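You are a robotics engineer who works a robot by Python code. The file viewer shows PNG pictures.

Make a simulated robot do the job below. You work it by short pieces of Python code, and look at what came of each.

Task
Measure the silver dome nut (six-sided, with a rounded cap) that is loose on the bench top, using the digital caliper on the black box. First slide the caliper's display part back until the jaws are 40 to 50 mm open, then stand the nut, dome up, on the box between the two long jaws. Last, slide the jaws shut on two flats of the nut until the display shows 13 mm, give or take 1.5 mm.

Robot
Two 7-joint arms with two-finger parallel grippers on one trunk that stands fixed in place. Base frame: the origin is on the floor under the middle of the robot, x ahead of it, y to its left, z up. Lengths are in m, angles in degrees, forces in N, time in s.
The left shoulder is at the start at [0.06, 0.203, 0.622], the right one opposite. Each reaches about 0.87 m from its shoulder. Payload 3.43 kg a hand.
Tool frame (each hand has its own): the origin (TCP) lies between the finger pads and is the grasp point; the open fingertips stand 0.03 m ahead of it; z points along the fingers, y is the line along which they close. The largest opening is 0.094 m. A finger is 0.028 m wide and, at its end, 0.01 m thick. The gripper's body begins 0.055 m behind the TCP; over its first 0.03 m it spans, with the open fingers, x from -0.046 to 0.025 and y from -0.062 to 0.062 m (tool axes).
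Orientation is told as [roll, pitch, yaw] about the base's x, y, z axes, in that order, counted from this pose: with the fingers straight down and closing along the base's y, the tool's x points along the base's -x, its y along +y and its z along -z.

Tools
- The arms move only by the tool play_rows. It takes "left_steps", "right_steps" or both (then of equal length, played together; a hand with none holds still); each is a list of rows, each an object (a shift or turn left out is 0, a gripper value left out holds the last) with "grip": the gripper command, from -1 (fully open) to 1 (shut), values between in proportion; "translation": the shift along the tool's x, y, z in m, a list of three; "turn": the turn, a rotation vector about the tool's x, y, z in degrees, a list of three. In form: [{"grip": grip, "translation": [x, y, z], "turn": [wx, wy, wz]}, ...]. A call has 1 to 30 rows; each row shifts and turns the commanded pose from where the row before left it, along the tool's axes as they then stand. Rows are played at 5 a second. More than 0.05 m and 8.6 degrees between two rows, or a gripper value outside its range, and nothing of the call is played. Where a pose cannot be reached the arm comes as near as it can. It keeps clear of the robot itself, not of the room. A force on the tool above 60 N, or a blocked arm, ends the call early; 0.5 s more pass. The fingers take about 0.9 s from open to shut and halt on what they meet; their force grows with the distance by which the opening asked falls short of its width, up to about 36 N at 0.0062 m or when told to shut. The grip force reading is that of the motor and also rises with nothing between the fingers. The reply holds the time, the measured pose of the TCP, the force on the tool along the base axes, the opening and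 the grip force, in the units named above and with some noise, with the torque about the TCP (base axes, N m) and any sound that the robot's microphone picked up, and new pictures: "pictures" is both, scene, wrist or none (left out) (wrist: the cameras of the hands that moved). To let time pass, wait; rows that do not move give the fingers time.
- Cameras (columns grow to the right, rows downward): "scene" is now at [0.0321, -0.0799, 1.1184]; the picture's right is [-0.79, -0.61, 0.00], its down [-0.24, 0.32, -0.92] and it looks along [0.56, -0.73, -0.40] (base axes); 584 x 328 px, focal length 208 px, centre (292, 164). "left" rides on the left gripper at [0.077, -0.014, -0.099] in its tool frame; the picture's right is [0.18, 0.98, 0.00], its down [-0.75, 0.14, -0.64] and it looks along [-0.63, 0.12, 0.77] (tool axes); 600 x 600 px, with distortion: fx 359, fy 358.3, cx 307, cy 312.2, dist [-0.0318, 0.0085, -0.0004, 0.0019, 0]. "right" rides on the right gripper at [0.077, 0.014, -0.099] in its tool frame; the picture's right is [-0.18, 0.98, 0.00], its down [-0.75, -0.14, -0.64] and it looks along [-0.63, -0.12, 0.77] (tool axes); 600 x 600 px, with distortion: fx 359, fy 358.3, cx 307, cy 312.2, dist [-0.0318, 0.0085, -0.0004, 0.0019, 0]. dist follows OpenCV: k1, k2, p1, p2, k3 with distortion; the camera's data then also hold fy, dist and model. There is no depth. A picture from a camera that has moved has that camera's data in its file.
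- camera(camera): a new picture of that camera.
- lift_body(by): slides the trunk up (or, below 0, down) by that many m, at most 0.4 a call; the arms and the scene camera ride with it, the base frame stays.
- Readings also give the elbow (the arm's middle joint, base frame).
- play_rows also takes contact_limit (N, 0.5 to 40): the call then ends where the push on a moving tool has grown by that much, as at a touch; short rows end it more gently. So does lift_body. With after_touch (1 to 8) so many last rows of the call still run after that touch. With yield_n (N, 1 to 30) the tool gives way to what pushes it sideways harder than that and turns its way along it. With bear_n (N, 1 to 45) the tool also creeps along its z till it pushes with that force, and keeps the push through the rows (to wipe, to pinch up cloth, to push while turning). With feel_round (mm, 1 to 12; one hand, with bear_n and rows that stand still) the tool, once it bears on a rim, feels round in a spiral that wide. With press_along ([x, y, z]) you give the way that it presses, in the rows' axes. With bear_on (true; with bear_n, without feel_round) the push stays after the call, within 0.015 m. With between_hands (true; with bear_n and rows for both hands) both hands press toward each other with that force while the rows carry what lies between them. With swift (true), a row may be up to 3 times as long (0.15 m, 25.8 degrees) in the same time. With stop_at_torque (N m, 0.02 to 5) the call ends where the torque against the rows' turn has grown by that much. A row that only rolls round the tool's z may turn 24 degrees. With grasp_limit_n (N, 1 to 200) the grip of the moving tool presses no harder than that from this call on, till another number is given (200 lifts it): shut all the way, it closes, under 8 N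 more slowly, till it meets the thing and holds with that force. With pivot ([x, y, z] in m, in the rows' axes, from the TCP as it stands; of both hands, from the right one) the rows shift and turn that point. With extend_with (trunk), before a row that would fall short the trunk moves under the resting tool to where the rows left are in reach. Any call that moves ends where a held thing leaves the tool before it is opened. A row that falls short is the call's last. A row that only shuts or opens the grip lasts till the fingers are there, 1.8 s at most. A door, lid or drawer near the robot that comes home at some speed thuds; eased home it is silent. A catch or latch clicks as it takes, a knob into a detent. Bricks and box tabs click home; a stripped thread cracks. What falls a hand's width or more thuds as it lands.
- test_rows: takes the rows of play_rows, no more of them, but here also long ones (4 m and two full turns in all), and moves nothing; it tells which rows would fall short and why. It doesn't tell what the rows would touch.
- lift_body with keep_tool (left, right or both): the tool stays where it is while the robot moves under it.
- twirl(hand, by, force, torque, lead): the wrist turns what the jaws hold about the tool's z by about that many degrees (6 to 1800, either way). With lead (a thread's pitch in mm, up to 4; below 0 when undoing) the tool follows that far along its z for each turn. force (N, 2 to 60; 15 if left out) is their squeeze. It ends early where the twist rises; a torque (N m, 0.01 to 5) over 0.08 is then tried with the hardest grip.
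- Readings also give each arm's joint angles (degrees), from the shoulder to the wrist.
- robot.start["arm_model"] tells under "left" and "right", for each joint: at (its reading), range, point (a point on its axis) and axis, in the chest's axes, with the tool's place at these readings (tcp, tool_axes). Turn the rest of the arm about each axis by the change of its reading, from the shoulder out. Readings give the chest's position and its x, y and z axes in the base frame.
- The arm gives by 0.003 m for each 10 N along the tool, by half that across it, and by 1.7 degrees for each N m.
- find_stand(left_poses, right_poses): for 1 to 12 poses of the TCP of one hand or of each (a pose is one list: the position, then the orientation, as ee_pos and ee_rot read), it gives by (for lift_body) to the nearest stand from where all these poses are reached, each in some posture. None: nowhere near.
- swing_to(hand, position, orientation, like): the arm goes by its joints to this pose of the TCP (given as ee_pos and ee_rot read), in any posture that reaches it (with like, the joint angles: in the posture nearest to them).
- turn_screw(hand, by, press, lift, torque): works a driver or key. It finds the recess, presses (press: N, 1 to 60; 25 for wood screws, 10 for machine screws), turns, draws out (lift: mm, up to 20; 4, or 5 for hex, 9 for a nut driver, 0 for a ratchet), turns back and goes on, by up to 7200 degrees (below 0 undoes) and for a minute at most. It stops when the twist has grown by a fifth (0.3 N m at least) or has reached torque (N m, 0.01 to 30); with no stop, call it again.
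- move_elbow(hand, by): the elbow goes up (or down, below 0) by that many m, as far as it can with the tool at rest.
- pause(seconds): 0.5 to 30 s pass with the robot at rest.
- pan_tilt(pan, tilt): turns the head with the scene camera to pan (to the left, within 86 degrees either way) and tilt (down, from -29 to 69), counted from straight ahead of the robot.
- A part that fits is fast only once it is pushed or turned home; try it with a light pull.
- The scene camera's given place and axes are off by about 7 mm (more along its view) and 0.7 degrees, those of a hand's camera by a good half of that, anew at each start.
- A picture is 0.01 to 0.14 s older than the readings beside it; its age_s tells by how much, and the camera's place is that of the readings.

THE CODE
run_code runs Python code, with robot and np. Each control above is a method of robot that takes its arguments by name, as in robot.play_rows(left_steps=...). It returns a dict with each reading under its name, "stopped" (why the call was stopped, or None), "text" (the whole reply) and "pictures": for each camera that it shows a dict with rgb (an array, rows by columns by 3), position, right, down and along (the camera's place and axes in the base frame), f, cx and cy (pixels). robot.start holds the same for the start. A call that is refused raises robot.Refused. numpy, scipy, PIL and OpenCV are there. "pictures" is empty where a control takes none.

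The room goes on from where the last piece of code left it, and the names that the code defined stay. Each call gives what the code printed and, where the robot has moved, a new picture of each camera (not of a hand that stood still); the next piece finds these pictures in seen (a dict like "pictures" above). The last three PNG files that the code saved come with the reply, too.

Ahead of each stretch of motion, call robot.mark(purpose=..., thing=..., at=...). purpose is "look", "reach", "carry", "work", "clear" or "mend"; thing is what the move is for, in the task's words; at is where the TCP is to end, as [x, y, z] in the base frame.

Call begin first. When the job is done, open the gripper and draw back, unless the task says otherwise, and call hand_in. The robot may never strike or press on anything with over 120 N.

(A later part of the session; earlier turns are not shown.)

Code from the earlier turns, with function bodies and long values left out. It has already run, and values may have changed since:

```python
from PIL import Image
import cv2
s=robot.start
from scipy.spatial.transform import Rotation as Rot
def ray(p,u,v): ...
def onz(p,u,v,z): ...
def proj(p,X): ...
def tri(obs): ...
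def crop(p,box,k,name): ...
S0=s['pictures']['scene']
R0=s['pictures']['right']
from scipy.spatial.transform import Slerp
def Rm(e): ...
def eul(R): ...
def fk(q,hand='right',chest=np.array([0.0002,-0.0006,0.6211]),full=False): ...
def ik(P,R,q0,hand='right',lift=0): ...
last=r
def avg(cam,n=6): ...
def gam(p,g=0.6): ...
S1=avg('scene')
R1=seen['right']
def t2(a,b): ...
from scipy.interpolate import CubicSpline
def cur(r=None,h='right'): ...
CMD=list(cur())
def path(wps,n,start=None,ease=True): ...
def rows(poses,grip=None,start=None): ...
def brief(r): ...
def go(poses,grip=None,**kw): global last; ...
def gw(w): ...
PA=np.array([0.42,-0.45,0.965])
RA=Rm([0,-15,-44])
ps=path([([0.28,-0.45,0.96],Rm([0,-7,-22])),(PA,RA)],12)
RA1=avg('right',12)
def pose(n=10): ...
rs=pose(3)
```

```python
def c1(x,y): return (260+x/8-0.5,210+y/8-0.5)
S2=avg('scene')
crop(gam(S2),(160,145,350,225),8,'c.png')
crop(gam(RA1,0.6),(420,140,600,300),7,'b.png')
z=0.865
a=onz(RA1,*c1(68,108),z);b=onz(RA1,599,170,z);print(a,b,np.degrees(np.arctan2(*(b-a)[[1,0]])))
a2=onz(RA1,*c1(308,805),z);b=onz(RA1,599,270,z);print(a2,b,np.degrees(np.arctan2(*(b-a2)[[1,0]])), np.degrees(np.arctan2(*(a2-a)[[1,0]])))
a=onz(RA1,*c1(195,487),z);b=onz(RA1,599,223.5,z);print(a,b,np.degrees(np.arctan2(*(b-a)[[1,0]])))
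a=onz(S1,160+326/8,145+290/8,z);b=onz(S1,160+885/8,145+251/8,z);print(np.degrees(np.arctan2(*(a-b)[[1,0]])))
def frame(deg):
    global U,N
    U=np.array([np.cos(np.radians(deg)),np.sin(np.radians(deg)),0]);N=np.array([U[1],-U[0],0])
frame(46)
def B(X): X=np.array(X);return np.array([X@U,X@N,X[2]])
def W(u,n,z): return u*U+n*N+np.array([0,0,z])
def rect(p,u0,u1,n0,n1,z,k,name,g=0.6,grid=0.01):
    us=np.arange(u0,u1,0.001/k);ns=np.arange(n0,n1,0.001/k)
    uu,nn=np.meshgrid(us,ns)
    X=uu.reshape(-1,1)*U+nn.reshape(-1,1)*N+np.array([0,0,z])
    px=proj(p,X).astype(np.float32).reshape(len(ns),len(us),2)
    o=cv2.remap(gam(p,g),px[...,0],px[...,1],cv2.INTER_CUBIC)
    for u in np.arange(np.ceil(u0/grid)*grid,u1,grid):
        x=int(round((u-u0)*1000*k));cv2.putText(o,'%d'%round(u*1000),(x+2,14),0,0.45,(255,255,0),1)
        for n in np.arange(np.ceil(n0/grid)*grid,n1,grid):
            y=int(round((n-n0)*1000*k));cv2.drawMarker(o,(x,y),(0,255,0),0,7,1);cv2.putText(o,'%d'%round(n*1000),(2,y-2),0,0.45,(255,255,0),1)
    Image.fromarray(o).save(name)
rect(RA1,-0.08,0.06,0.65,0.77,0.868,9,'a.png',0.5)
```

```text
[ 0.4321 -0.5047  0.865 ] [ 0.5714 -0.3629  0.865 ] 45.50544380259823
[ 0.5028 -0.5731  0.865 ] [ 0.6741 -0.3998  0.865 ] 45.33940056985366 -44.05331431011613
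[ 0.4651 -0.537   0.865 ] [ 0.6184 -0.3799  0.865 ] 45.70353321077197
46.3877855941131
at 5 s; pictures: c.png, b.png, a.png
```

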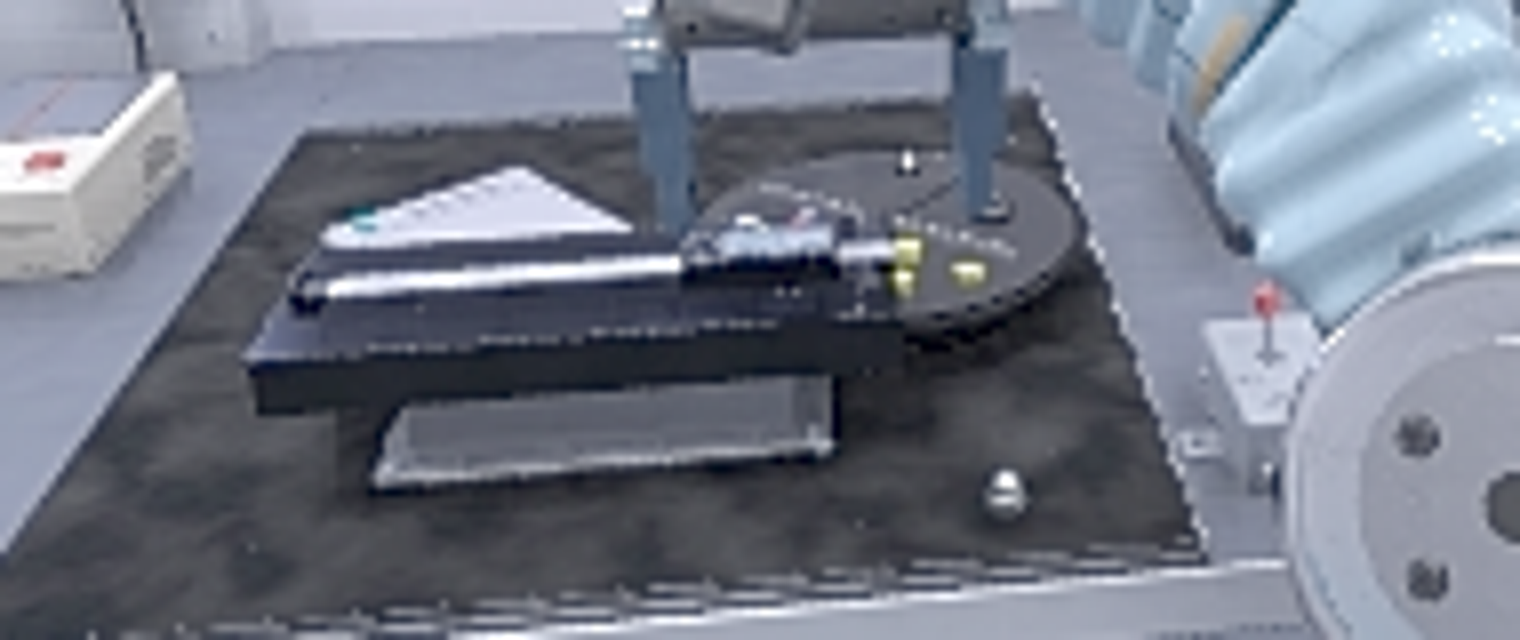

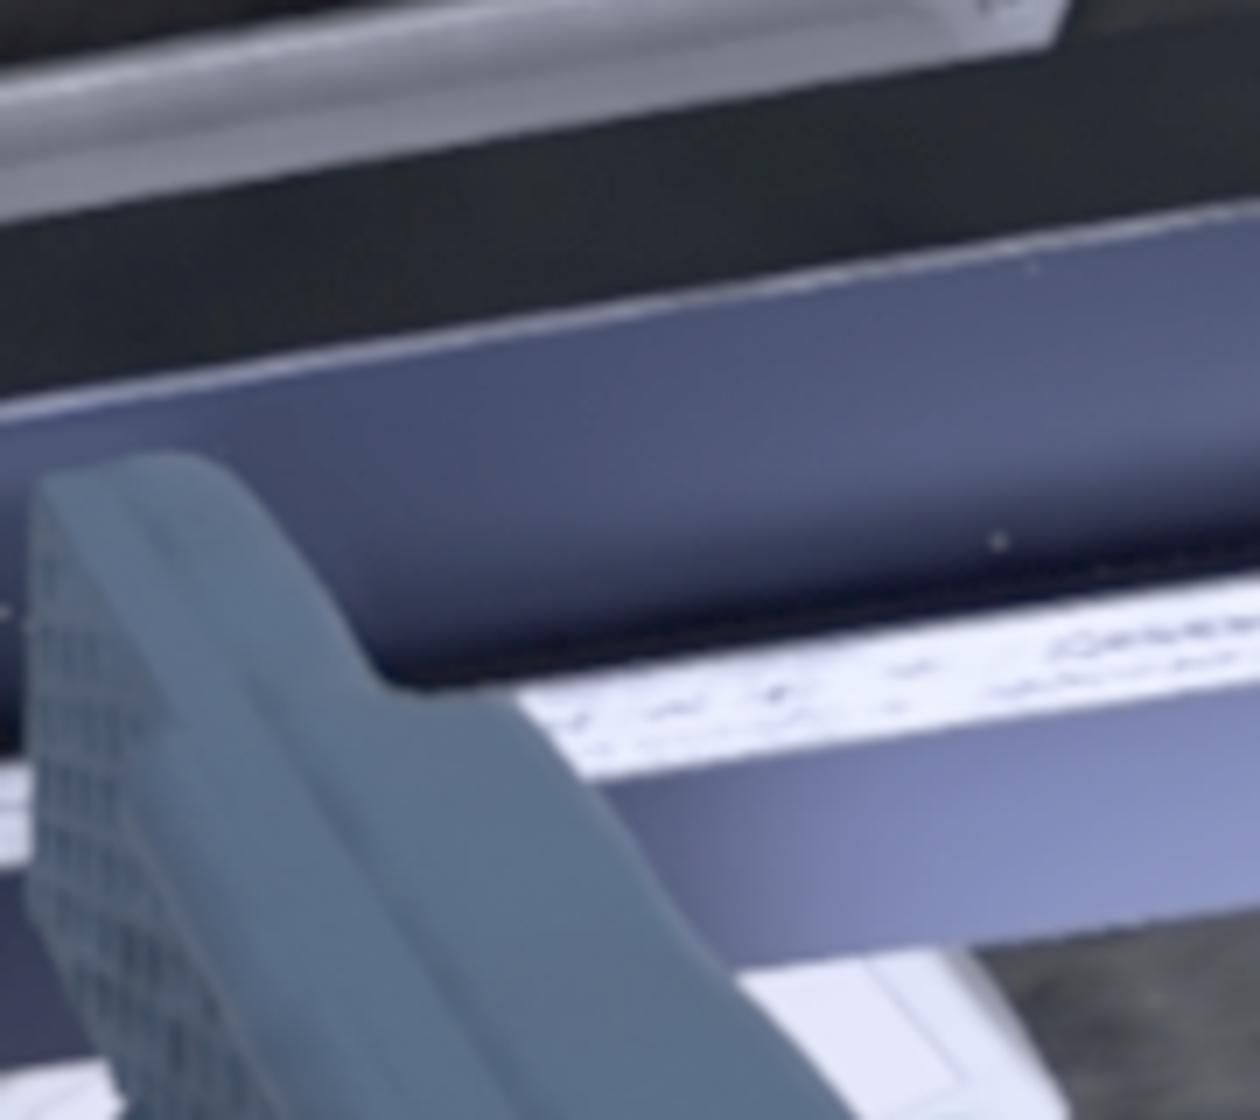

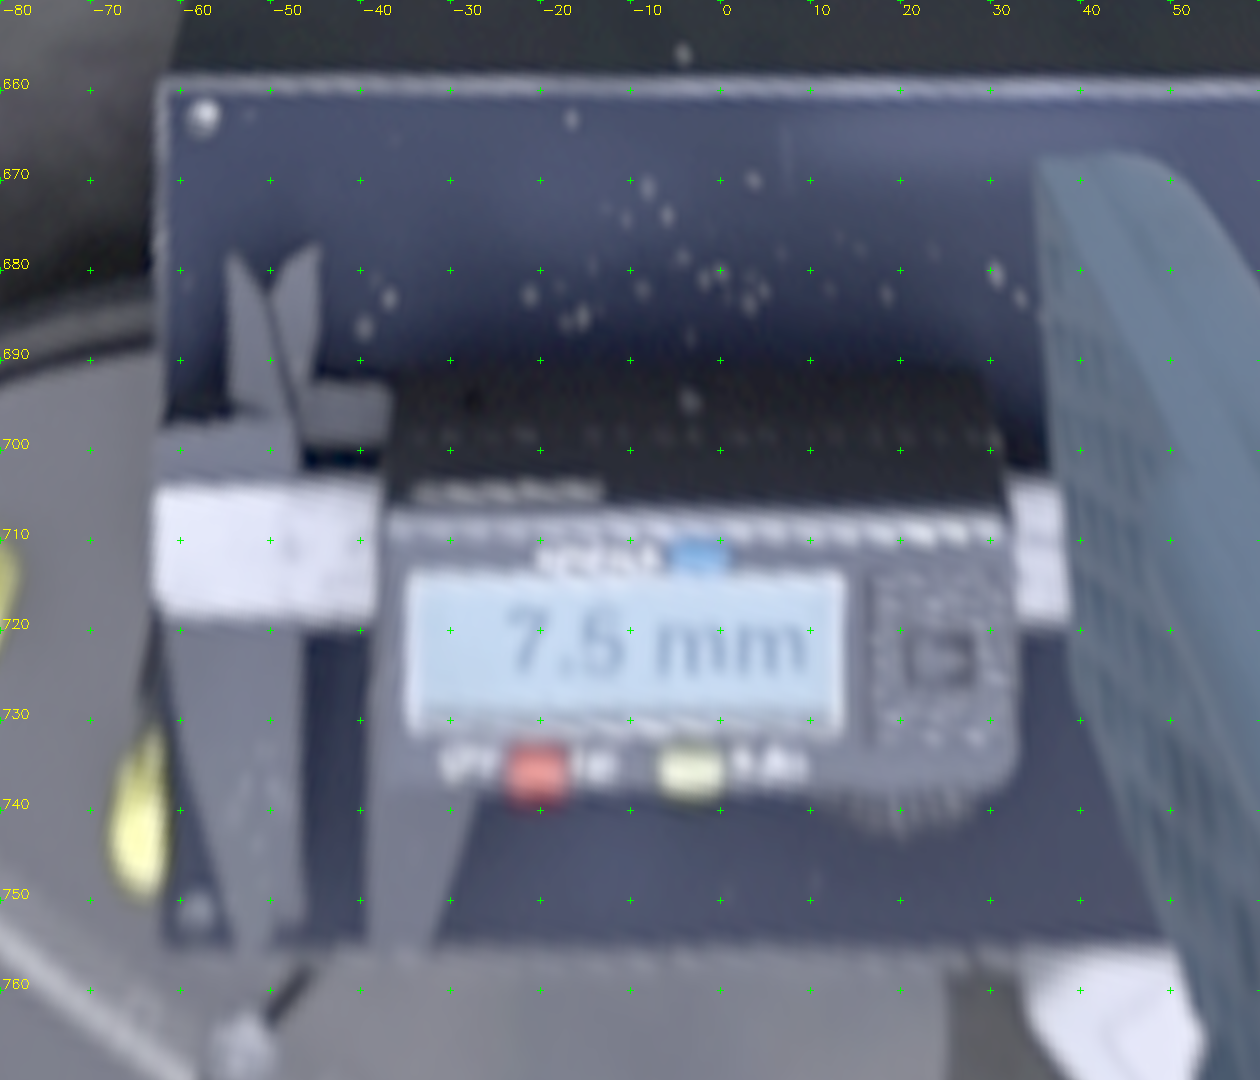

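```python
frame(45.7)
crop(gam(R0,0.6),(130,235,230,415),6,'a.png');crop(gam(R0,0.6),(400,190,520,380),6,'b.png')
rect(RA1,-0.115,-0.075,0.60,0.64,0.807,22,'c.png',0.7,0.005)
Pm,Rr=cur()
pc=last['pictures'] if last['pictures'] else None
print([Rr.T@(RA1['position']-Pm)]+[Rr.T@RA1[k] for k in('right','down','along')])
P_,R_=cur(s);print([R_.T@(R0['position']-P_)]+[R_.T@R0[k] for k in('right','down','along')])
YAW=-44.3
for pit in (0,-4,-8,-12,-16):
    R=Rm([0,pit,YAW])
    for nm,tip in (('hous',W(-0.003,0.712,0.875)),('hous open',W(0.04,0.712,0.875)),('hous hover',W(0.04,0.712,0.90)),('place',W(-0.025,0.74,0.867)),('place hover',W(-0.025,0.74,0.895))):
        P=tip-0.03*R[:,2]
        q,e=ik(P,R,last['right_joint angles'],lift=0.07)
        print(pit,nm,q.round(0),round(e,1),robot.test_rows(right_steps=rows([(P,R)]))['text'][:150])
```

```text
[array([ 0.0766,  0.0154, -0.102 ]), array([-0.1814,  0.9834,  0.0012]), array([-0.754 , -0.1383, -0.6421]), array([-0.6313, -0.1174,  0.7666])]
[array([ 0.078 ,  0.0139, -0.1007]), array([-0.1842,  0.9829,  0.0006]), array([-0.752 , -0.1406, -0.6439]), array([-0.6328, -0.119 ,  0.7651])]
0 hous [  9.  34. -30.  20.  -0. 115.  11.] 13.8 right hand would fall short: row 1 (row 1: joint 6 at its end (1 is at the shoulder); short by 0.028 m and 4.0 degrees; no clear posture reaches the l
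0 hous open [  6.  37. -30.  18.  -0. 115.  15.] 19.0 right hand would fall short: row 1 (row 1: joint 6 at its end (1 is at the shoulder); short by 0.041 m and 5.0 degrees; no clear posture reaches the l
0 hous hover [  5.  36. -31.  17.  -0. 115.  15.] 30.9 right hand would fall short: row 1 (row 1: joint 6 at its end (1 is at the shoulder); short by 0.058 m and 7.0 degrees; no clear posture reaches the l
0 place [ 16.  37. -27.  14.  -0. 115.   8.] 23.5 right hand would fall short: row 1 (row 1: joint 6 at its end (1 is at the shoulder); short by 0.053 m and 6.0 degrees; no clear posture reaches the l
0 place hover [ 14.  36. -28.  14.  -1. 115.   8.] 36.5 right hand would fall short: row 1 (row 1: joint 6 at its end (1 is at the shoulder); short by 0.063 m and 7.0 degrees; no clear posture reaches the l
-4 hous [ 10.  35. -30.  18.  -1. 115.  11.] 3.0 right hand would fall short: row 1 (row 1: joint 6 at its end (1 is at the shoulder); short by 0.008 m and 1.0 degrees; no clear posture reaches the l
-4 hous open [  6.  38. -30.  15.  -1. 115.  15.] 8.6 right hand would fall short: row 1 (row 1: joint 6 at its end (1 is at the shoulder); short by 0.02 m and 2.0 degrees; no clear posture reaches the la
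-4 hous hover [  5.  37. -31.  15.  -0. 115.  15.] 20.6 right hand would fall short: row 1 (row 1: joint 6 at its end (1 is at the shoulder); short by 0.039 m and 4.0 degrees; no clear posture reaches the l
-4 place [ 20.  37.   4.  13. -26. 115.  11.] 13.0 right hand would fall short: row 1 (row 1: joint 6 at its end (1 is at the shoulder); short by 0.032 m and 2.0 degrees; no clear posture reaches the l
-4 place hover [ 20.  35.   8.  13. -30. 115.  12.] 26.1 right hand would fall short: row 1 (row 1: joint 6 at its end (1 is at the shoulder); short by 0.05 m and 5.0 degrees; no clear posture reaches the la
-8 hous [ 35.  32.  58.  33. -61. 114.  28.] 0.0 every row is in reach
-8 hous open [ 20.  36.  39.  22. -55. 115.  26.] 0.0 every row is in reach
-8 hous hover [  8.  37.  -8.  13. -21. 115.  17.] 10.4 right hand would fall short: row 1 (row 1: joint 6 at its end (1 is at the shoulder); short by 0.025 m and 2.0 degrees; no clear posture reaches the l
-8 place [ 24.  38.  29.  13. -48. 115.  13.] 2.5 right hand would fall short: row 1 (row 1: joint 6 at its end (1 is at the shoulder); short by 0.006 m and 0.0 degrees; no clear posture reaches the l
-8 place hover [ 23.  36.  31.  13. -51. 115.  14.] 15.6 right hand would fall short: row 1 (row 1: joint 6 at its end (1 is at the shoulder); short by 0.032 m and 2.0 degrees; no clear posture reaches the l
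-12 hous [ 43.  28.  62.  44. -58. 108.  32.] 0.0 every row is in reach
-12 hous open [ 32.  32.  59.  38. -62. 110.  34.] 0.0 every row is in reach
-12 hous hover [ 12.  37.  21.  13. -47. 115.  20.] 0.1 every row is in reach
-12 place [ 39.  32.  58.  34. -62. 109.  25.] 0.0 every row is in reach
-12 place hover [ 24.  36.  47.  13. -67. 115.  14.] 5.0 right hand would fall short: row 1 (row 1: joint 6 at its end (1 is at the shoulder); short by 0.01 m and 0.0 degrees; no clear posture reaches the la
-16 hous [ 49.  24.  65.  52. -56. 101.  35.] 0.0 every row is in reach
-16 hous open [ 38.  28.  62.  47. -61. 104.  38.] 0.0 every row is in reach
-16 hous hover [ 30.  31.  58.  36. -65. 110.  33.] 0.0 every row is in reach
-16 place [ 47.  28.  62.  45. -59. 102.  29.] 0.0 every row is in reach
-16 place hover [ 36.  31.  57.  30. -64. 109.  23.] 0.0 every row is in reach
at 5 s; pictures: scene, a.png, b.png, c.png
```

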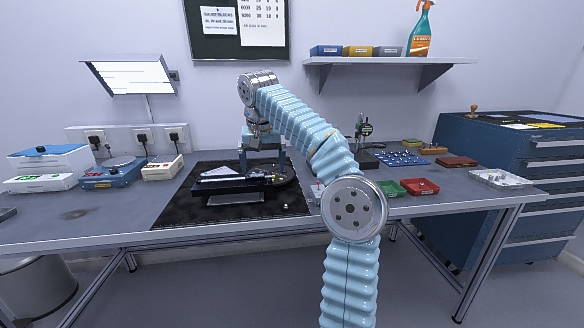

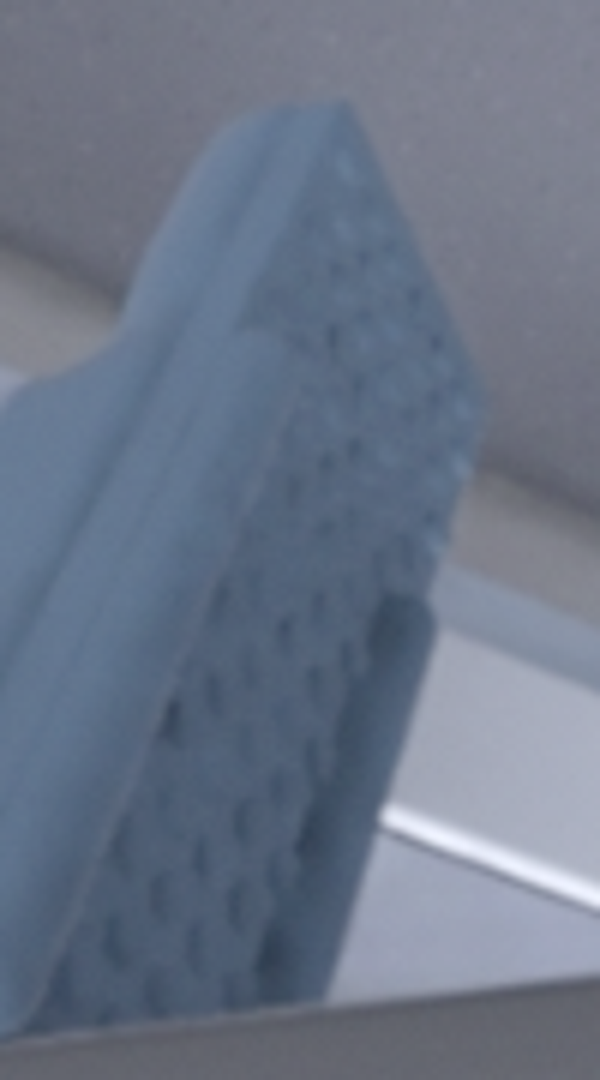

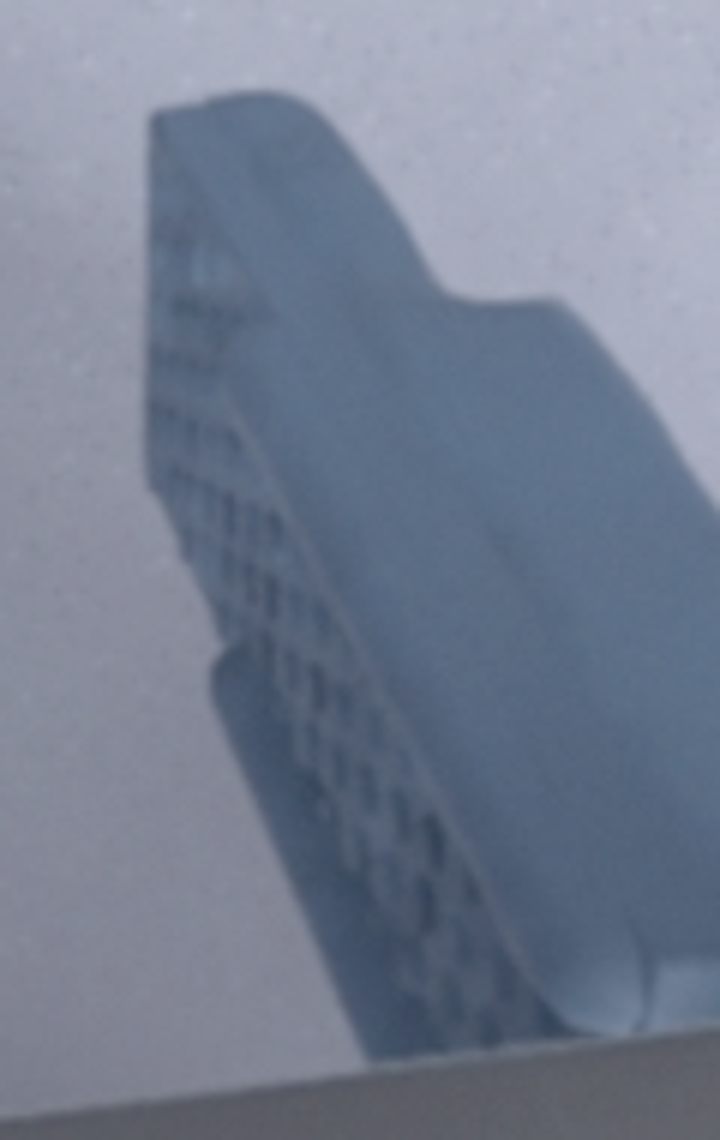

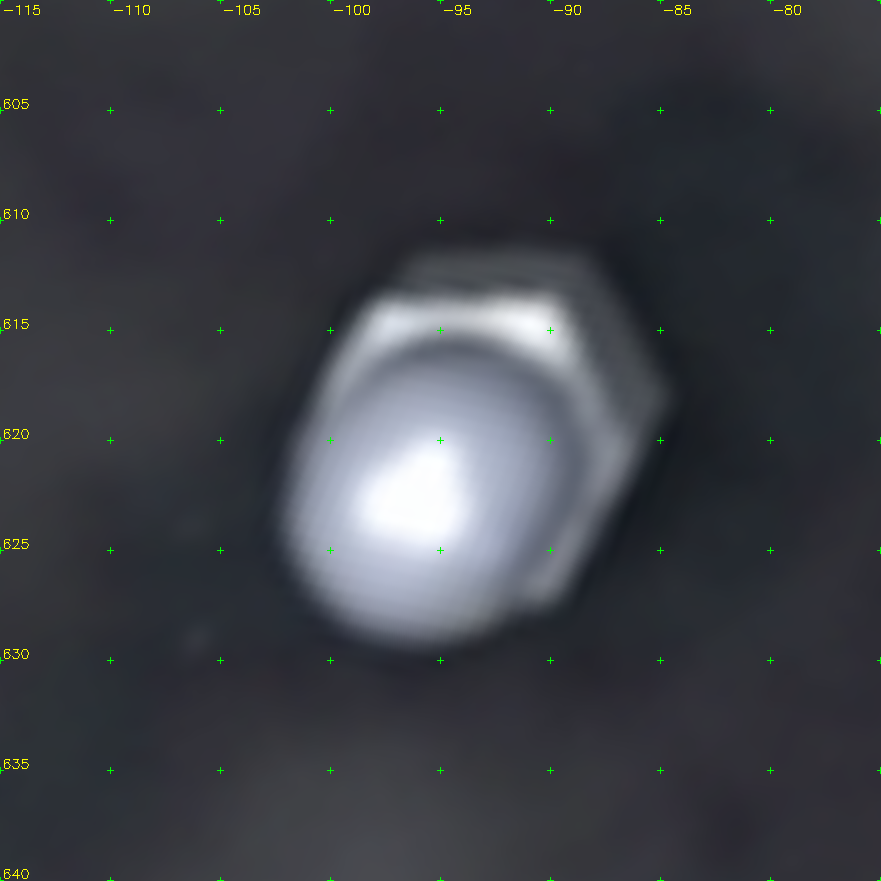

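```python
def orth(M):
    u,_,vt=np.linalg.svd(M);return u@vt
Mc=orth(np.array([[-0.183,0.983,0.001],[-0.753,-0.1395,-0.643],[-0.632,-0.118,0.766]]))
TC=dict(R0);TC.update(position=np.array([0.077,0.014,-0.099]),right=Mc[0],down=Mc[1],along=Mc[2])
def ony(p,u,v,y):
    o,d=ray(p,u,v);return o+d*(y-o[1])/d[1]
fl=[(130+x/6-.5,235+y/6-.5) for x,y in [(347,98),(488,400),(437,610),(305,355)]]
fr=[(400+x/6-.5,190+y/6-.5) for x,y in [(150,112),(143,475),(208,680),(222,365)]]
for a,b in zip(fl,fr): print(ony(TC,*a,-0.047),ony(TC,*b,0.047))
def tcp_from_cam(p):
    R=orth(np.array([p['right'],p['down'],p['along']]).T@Mc);return np.array(p['position'])-R@np.array([0.077,0.014,-0.099]),R
for p_ in (R0,R1,RA1):
    a,b=tcp_from_cam(p_);print(a,eul(b))
# caliper points from three views
def s0(x,y): return (S0,160+x/8-.5,130+y/8-.5)
def s1(x,y): return (S1,160+x/8-.5,145+y/8-.5)
for nm,o in [('red',[s0(782,183),s1(802,216),(RA1,*c1(686,631))]),('disp',[s0(765,205),s1(778,243),(RA1,*c1(780,528))]),('boxcorner',[s0(897,270),s1(905,316),(RA1,*c1(68,108))]),('beamL',[s0(826,216),s1(840,252),(RA1,*c1(468,495))]),('beamR',[s0(664,226),s1(682,265),(RA1,*c1(1250,373))])]:
    X,e=tri(o);print(nm,B(X),np.round(e,4))
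```

```text
[ 0.0136 -0.047   0.0271] [0.0134 0.047  0.0293]
[-0.0132 -0.047   0.0277] [-0.0138  0.047   0.0289]
[-0.0153 -0.047   0.0071] [-0.0184  0.047   0.0113]
[ 0.007 -0.047  0.007] [0.0054 0.047  0.0117]
[ 0.1498 -0.4737  0.857 ] [ 0.0035  0.1257 -0.1767]
[ 0.1506 -0.4739  0.9264] [0.0731 0.13   0.0039]
[ 0.4178 -0.4494  0.969 ] [ -0.1321 -14.9354 -43.9095]
red [-0.017   0.7056  0.8925] [0.0019 0.0026 0.0007]
disp [-0.0081  0.7048  0.8828] [0.0002 0.0006 0.0008]
boxcorner [-0.0575  0.6555  0.8722] [0.0004 0.0005 0.0002]
beamL [-0.033   0.6981  0.8798] [0.0012 0.0009 0.0003]
beamR [0.0311 0.6969 0.8796] [0.0006 0.0011 0.0015]
at 5 s; pictures: none, as the robot has not moved
```

```python
RW=Rm([0,-15,YAW])
def T(u,n,z,R=None):
    R=RW if R is None else R
    return (W(u,n,z)-0.03*R[:,2],R)
tg=T(-0.002,0.704,0.909)
ps=path([tg],6)
print(robot.test_rows(right_steps=rows(ps))['text'])
robot.mark(purpose='reach',thing="caliper's display part",at=tg[0].tolist())
r=go(ps,grip=gw(0.082))
RB=avg('right',10);SB=avg('scene')
print(tcp_from_cam(RB)[0])
crop(gam(RB,0.5),(190,150,470,350),5,'a.png')
crop(gam(SB),(200,135,320,205),10,'b.png')
```

```text
every row is in reach
stopped None
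time_s: 6.6
right_ee_pos: [0.4945, -0.4846, 0.9395]
right_ee_rot: [0.4, -14.9, -44.1]
right_ft_force: [-1.3, 0.5, 0.5]
right_torque: [0.02, 0.0, 0.03]
right_width: 0.0821
right_grasp_force: 0.1
right_joint angles: [38.7, 26.2, 63.1, 39.5, -61.6, 110.7, 31.0]
right_elbow: [0.2076, -0.3774, 0.9516]
right joints allow a turn about the tool's z of: [140.0, -200.0]
chest position: [0.0009, -0.0019, 0.6915]
cmd [ 0.4969 -0.4877  0.938 ] [  0.  -15.  -44.3]
[ 0.4954 -0.4845  0.9426]
at 7 s; pictures: scene, right, a.png, b.png
```

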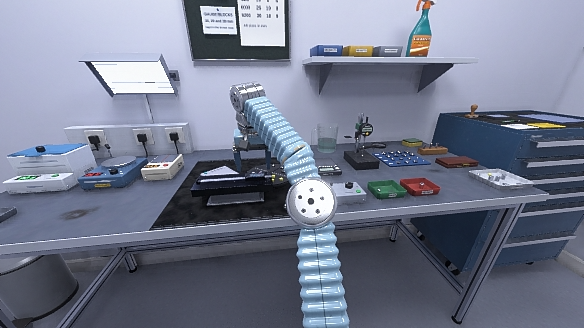

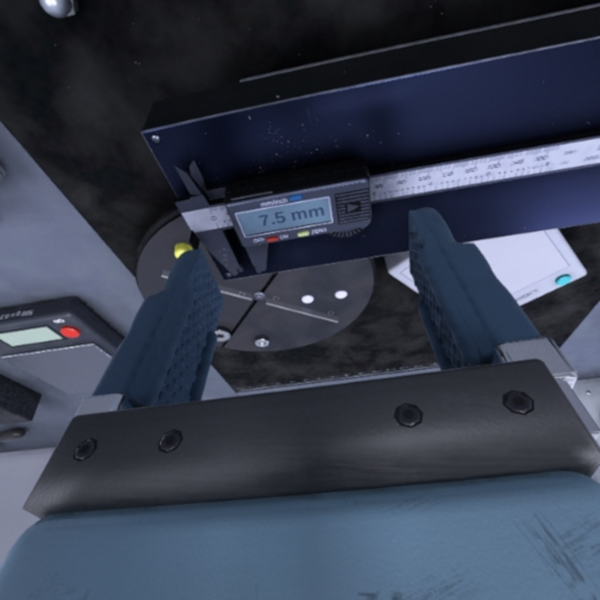

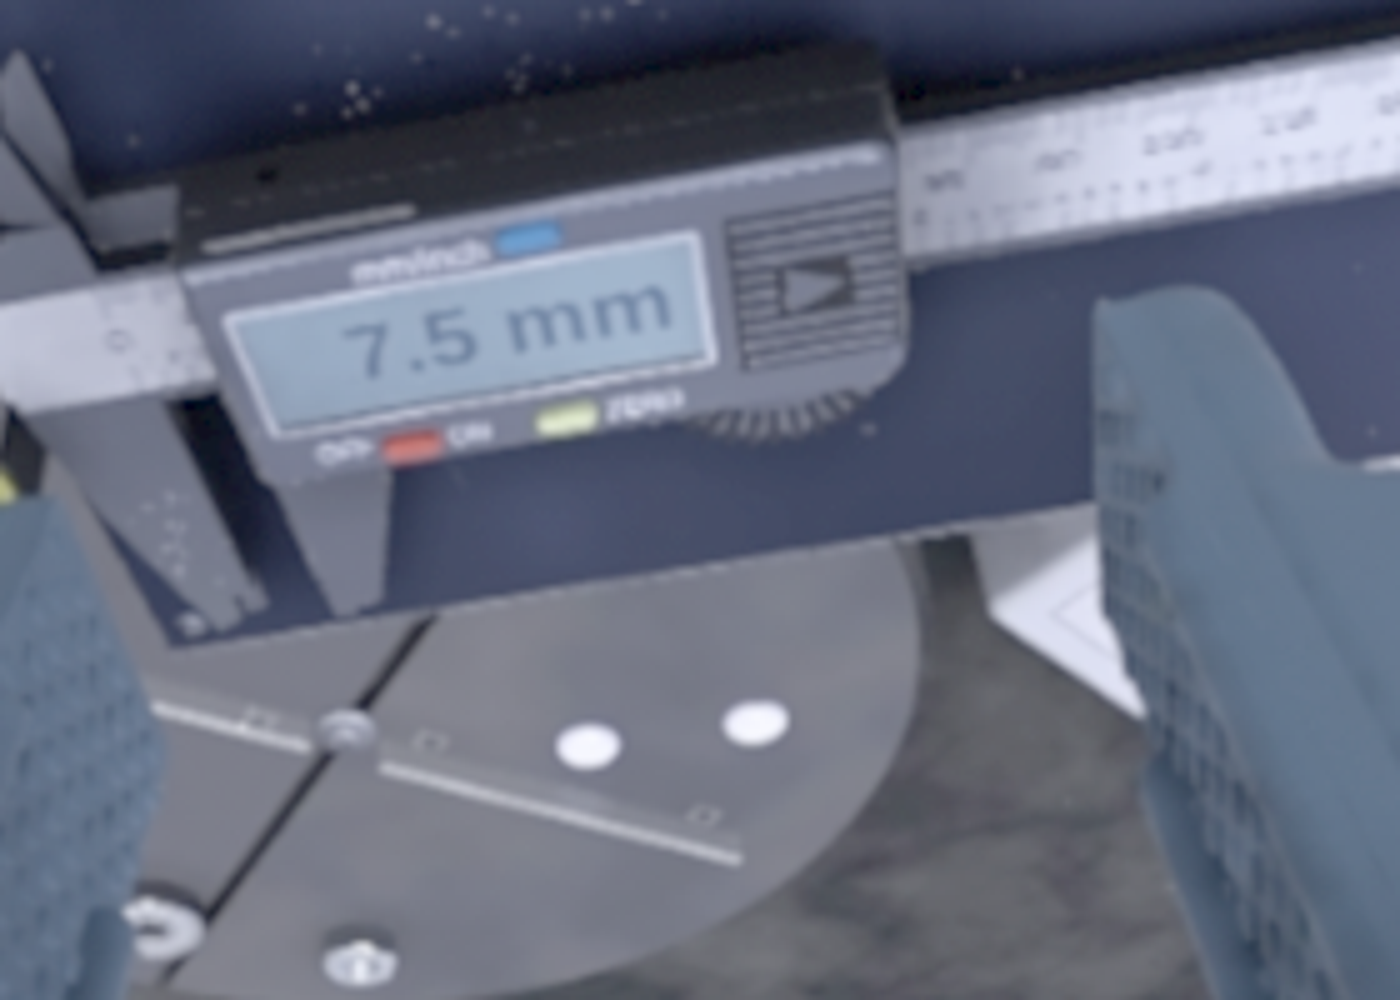

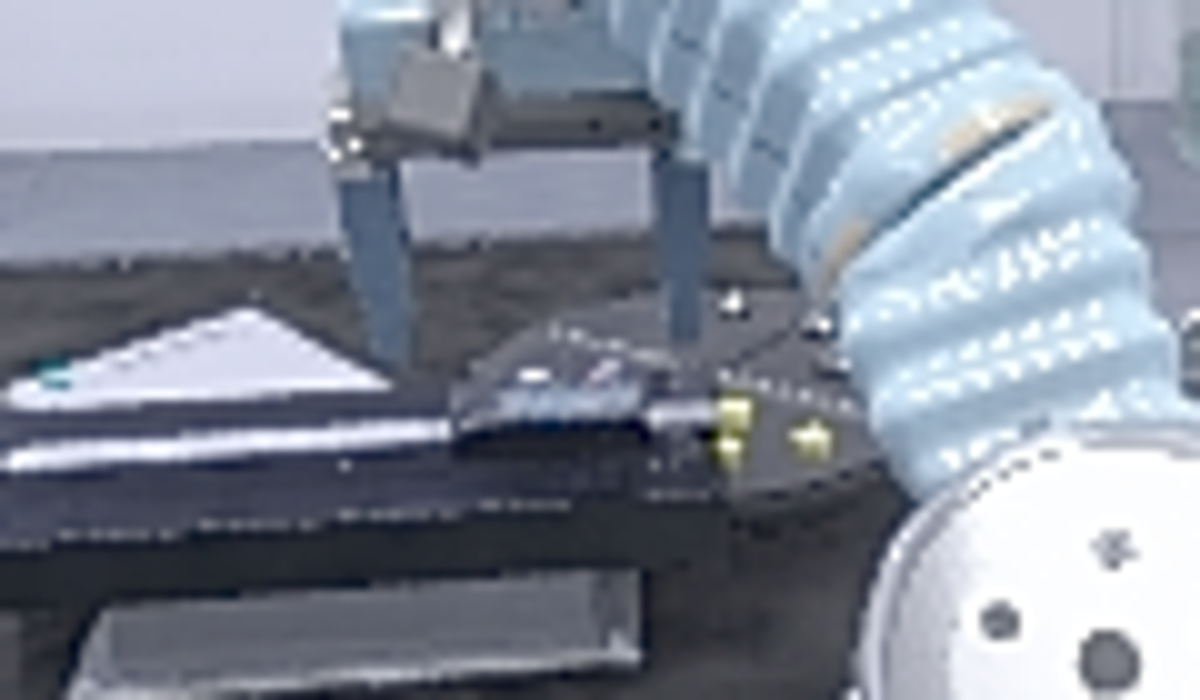

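```python
def c2(x,y): return (190+x/5-.5,150+y/5-.5)
pts=[('red',(686,631),(412,447)),('yel',(860,605),(567,419)),('blue',(860,441),(528,239)),('dTL',(513,508),(224,316)),('dTR',(1037,430),(698,231)),('dBR',(1032,552),(718,364)),('dBL',(538,624),(277,440)),('screwfar',(337,773),(191,623)),('speck',(435,276),None),('sp2',(620,243),(299,107)),('sp3',(692,252),(357,104)),('sp4',(913,205),(521,78)),('sp5',(1003,660),None),('jawtip',(328,241),(18,52)),('spot',(560,350),(267,176)),('beamTL',(463,440),(172,265)),('beamBL',(475,552),(216,392)),('white1',(710,873),(588,746)),('white2',(926,846),(756,723))]
for nm,a,b in pts:
    if b:
        X,e=tri([(RA1,*c1(*a)),(RB,*c2(*b))]);print(nm,B(X),np.round(e,4))
crop(gam(RB,0.5),(135,100,335,290),7,'a.png')
rect(RB,-0.08,0.07,0.65,0.77,0.868,9,'b.png',0.5)
rect(RB,0.02,0.16,0.68,0.73,0.872,10,'c.png',1.0)
```

```text
red [-0.017   0.7059  0.8923] [0.0007 0.0007]
yel [-0.0022  0.7063  0.8919] [0.0007 0.0007]
blue [-0.0016  0.6859  0.8918] [0.0009 0.0009]
dTL [-0.0294  0.6886  0.891 ] [0.0007 0.0007]
dTR [0.0125 0.6895 0.89  ] [0.0009 0.0009]
dBR [0.0124 0.7041 0.8904] [0.0007 0.0007]
dBL [-0.0292  0.7028  0.8918] [0.0007 0.0007]
screwfar [-0.0531  0.742   0.8755] [0.0007 0.0007]
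sp2 [-0.0194  0.6795  0.8739] [0.0026 0.0026]
sp3 [-0.0138  0.6785  0.8772] [0.0024 0.0024]
sp4 [0.0023 0.6762 0.8796] [0.0042 0.0042]
jawtip [-0.0404  0.6674  0.8797] [0.001 0.001]
spot [-0.0242  0.6831  0.8798] [0.0009 0.0009]
beamTL [-0.033   0.6853  0.8864] [0.0013 0.0013]
beamBL [-0.0342  0.7001  0.8859] [0.0014 0.0014]
white1 [-0.0181  0.8246  0.8383] [0.0007 0.0007]
white2 [0.0097 0.8263 0.8375] [0.0007 0.0007]
at 7 s; pictures: a.png, b.png, c.png
```

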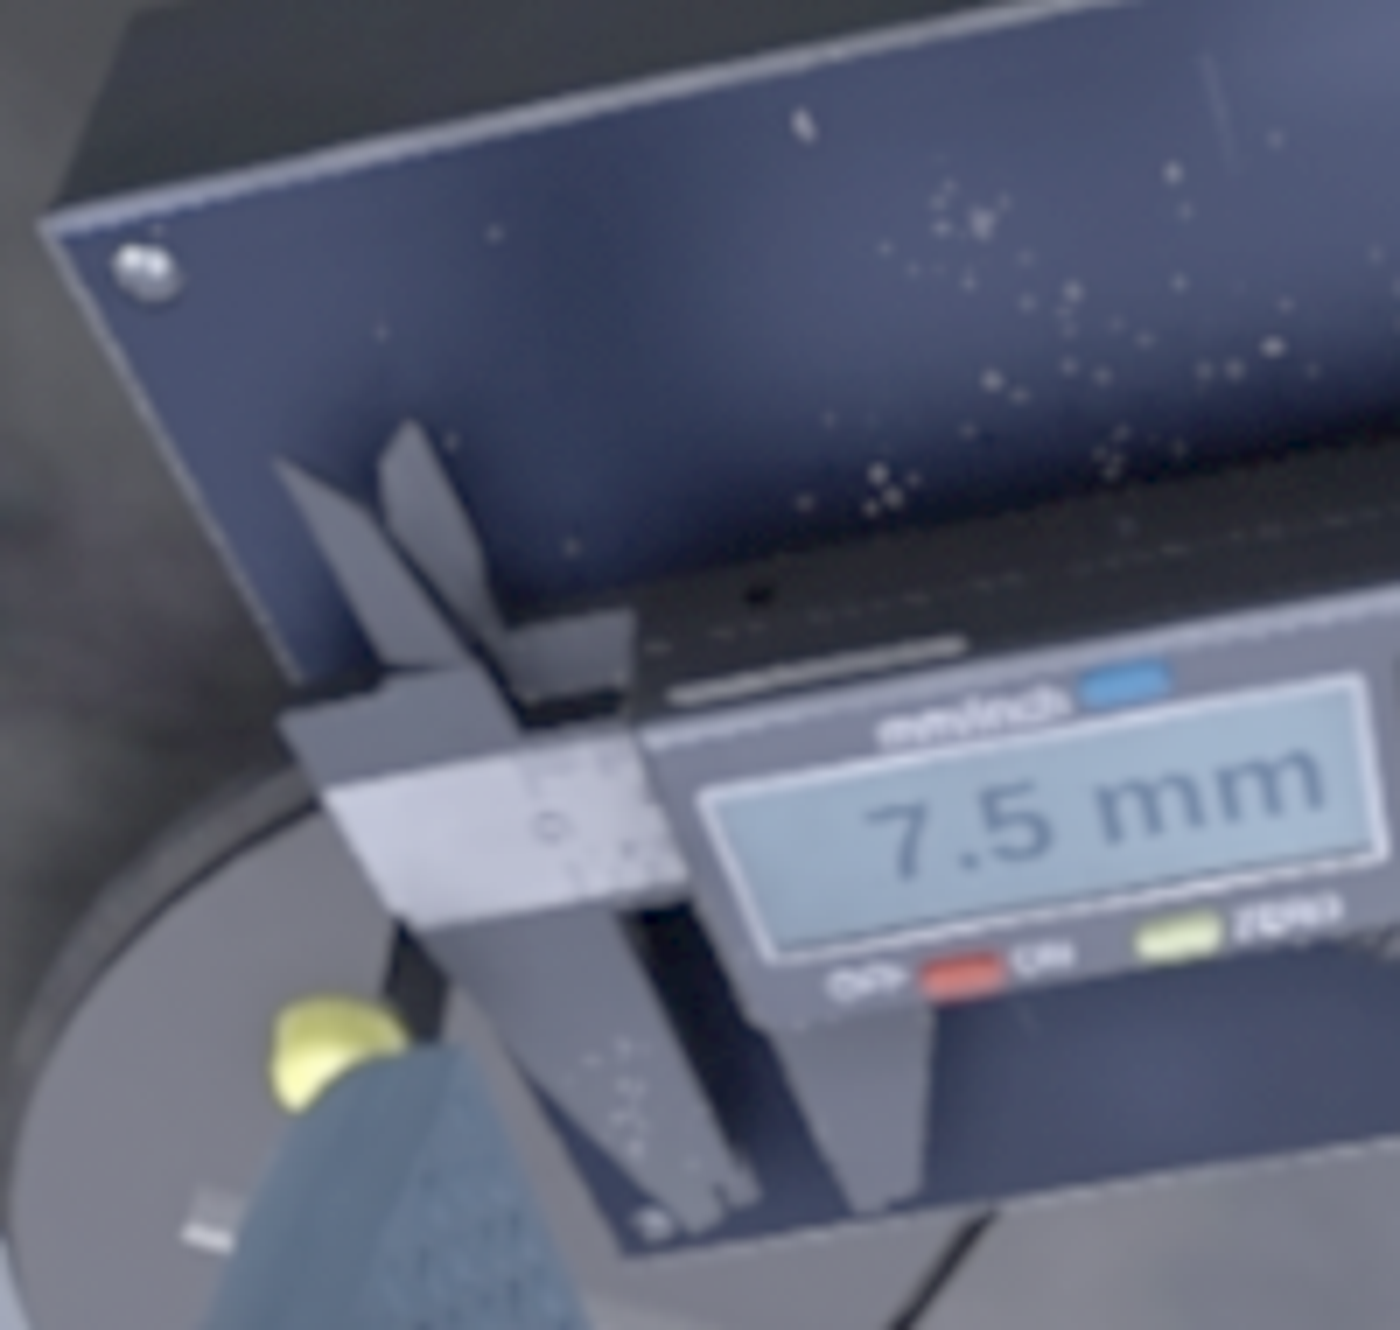

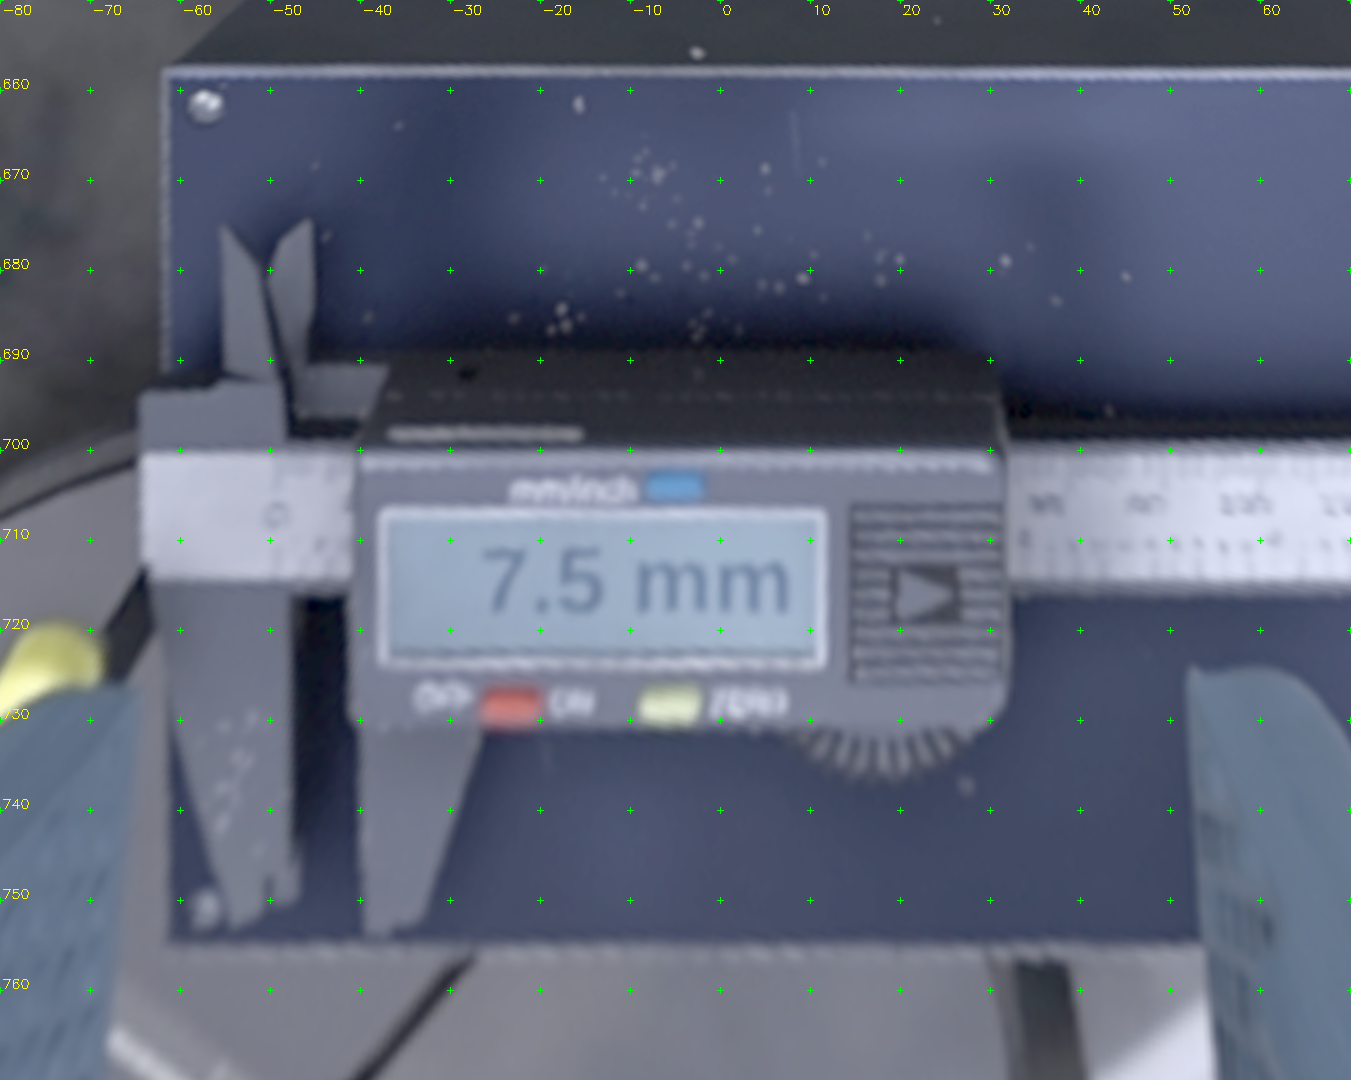

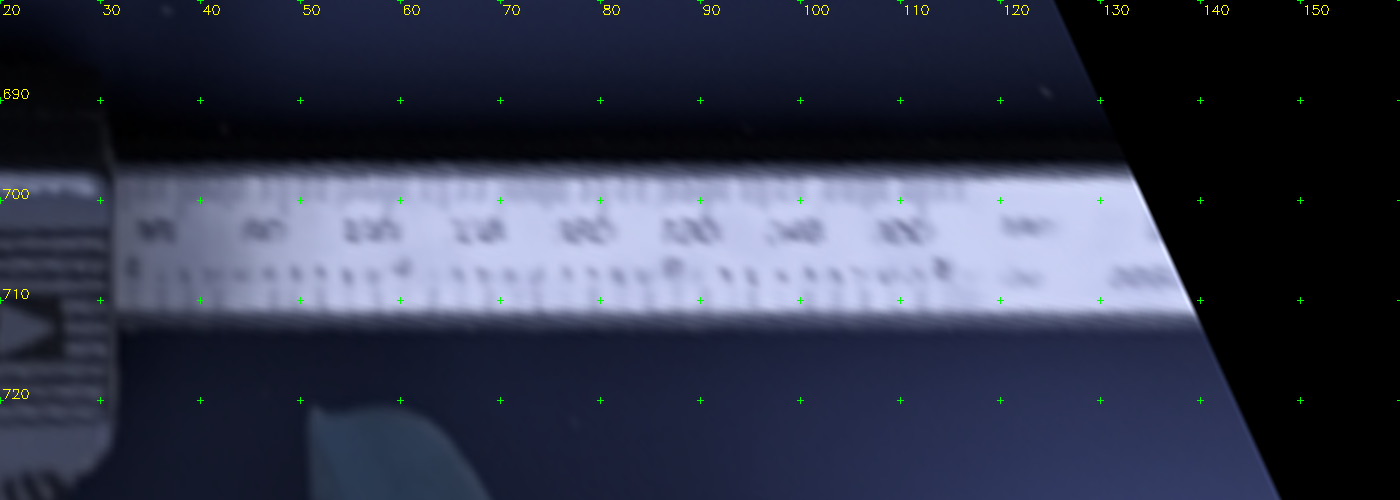

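```python
def rel(du,dn,dz): return (CMD[0]+W(du,dn,dz),CMD[1])
tg=rel(-0.0013,0.005,-0.026)
robot.mark(purpose='reach',thing="caliper's display part",at=tg[0].tolist())
r=go(path([tg],7),grip=gw(0.076),contact_limit=4)
RC=avg('right',10)
def corner(p):
    P,R=tcp_from_cam(p);return B(P+R@np.array([0.0135,-0.0003,0.028]))
print(corner(RB),corner(RC))
crop(gam(RC,0.5),(130,110,470,330),4,'a.png')
rect(RC,-0.07,0.11,0.655,0.755,0.881,8,'b.png',0.7)
```

```text
stopped None
time_s: 9.1
right_ee_pos: [0.4987, -0.4919, 0.9136]
right_ee_rot: [0.4, -14.9, -44.1]
right_ft_force: [0.2, 0.1, -1.1]
right_torque: [0.02, 0.02, 0.02]
right_width: 0.0759
right_grasp_force: 0.0
right_joint angles: [47.3, 25.5, 67.2, 48.4, -58.6, 105.4, 34.0]
right_elbow: [0.1935, -0.3971, 0.9467]
right joints allow a turn about the tool's z of: [140.0, -210.0]
chest position: [0.0009, -0.002, 0.6919]
cmd [ 0.4996 -0.4921  0.912 ] [  0.  -15.  -44.3]
[-0.0009  0.6871  0.912 ] [-0.0037  0.6941  0.8853]
at 9 s; pictures: scene, right, a.png, b.png
```

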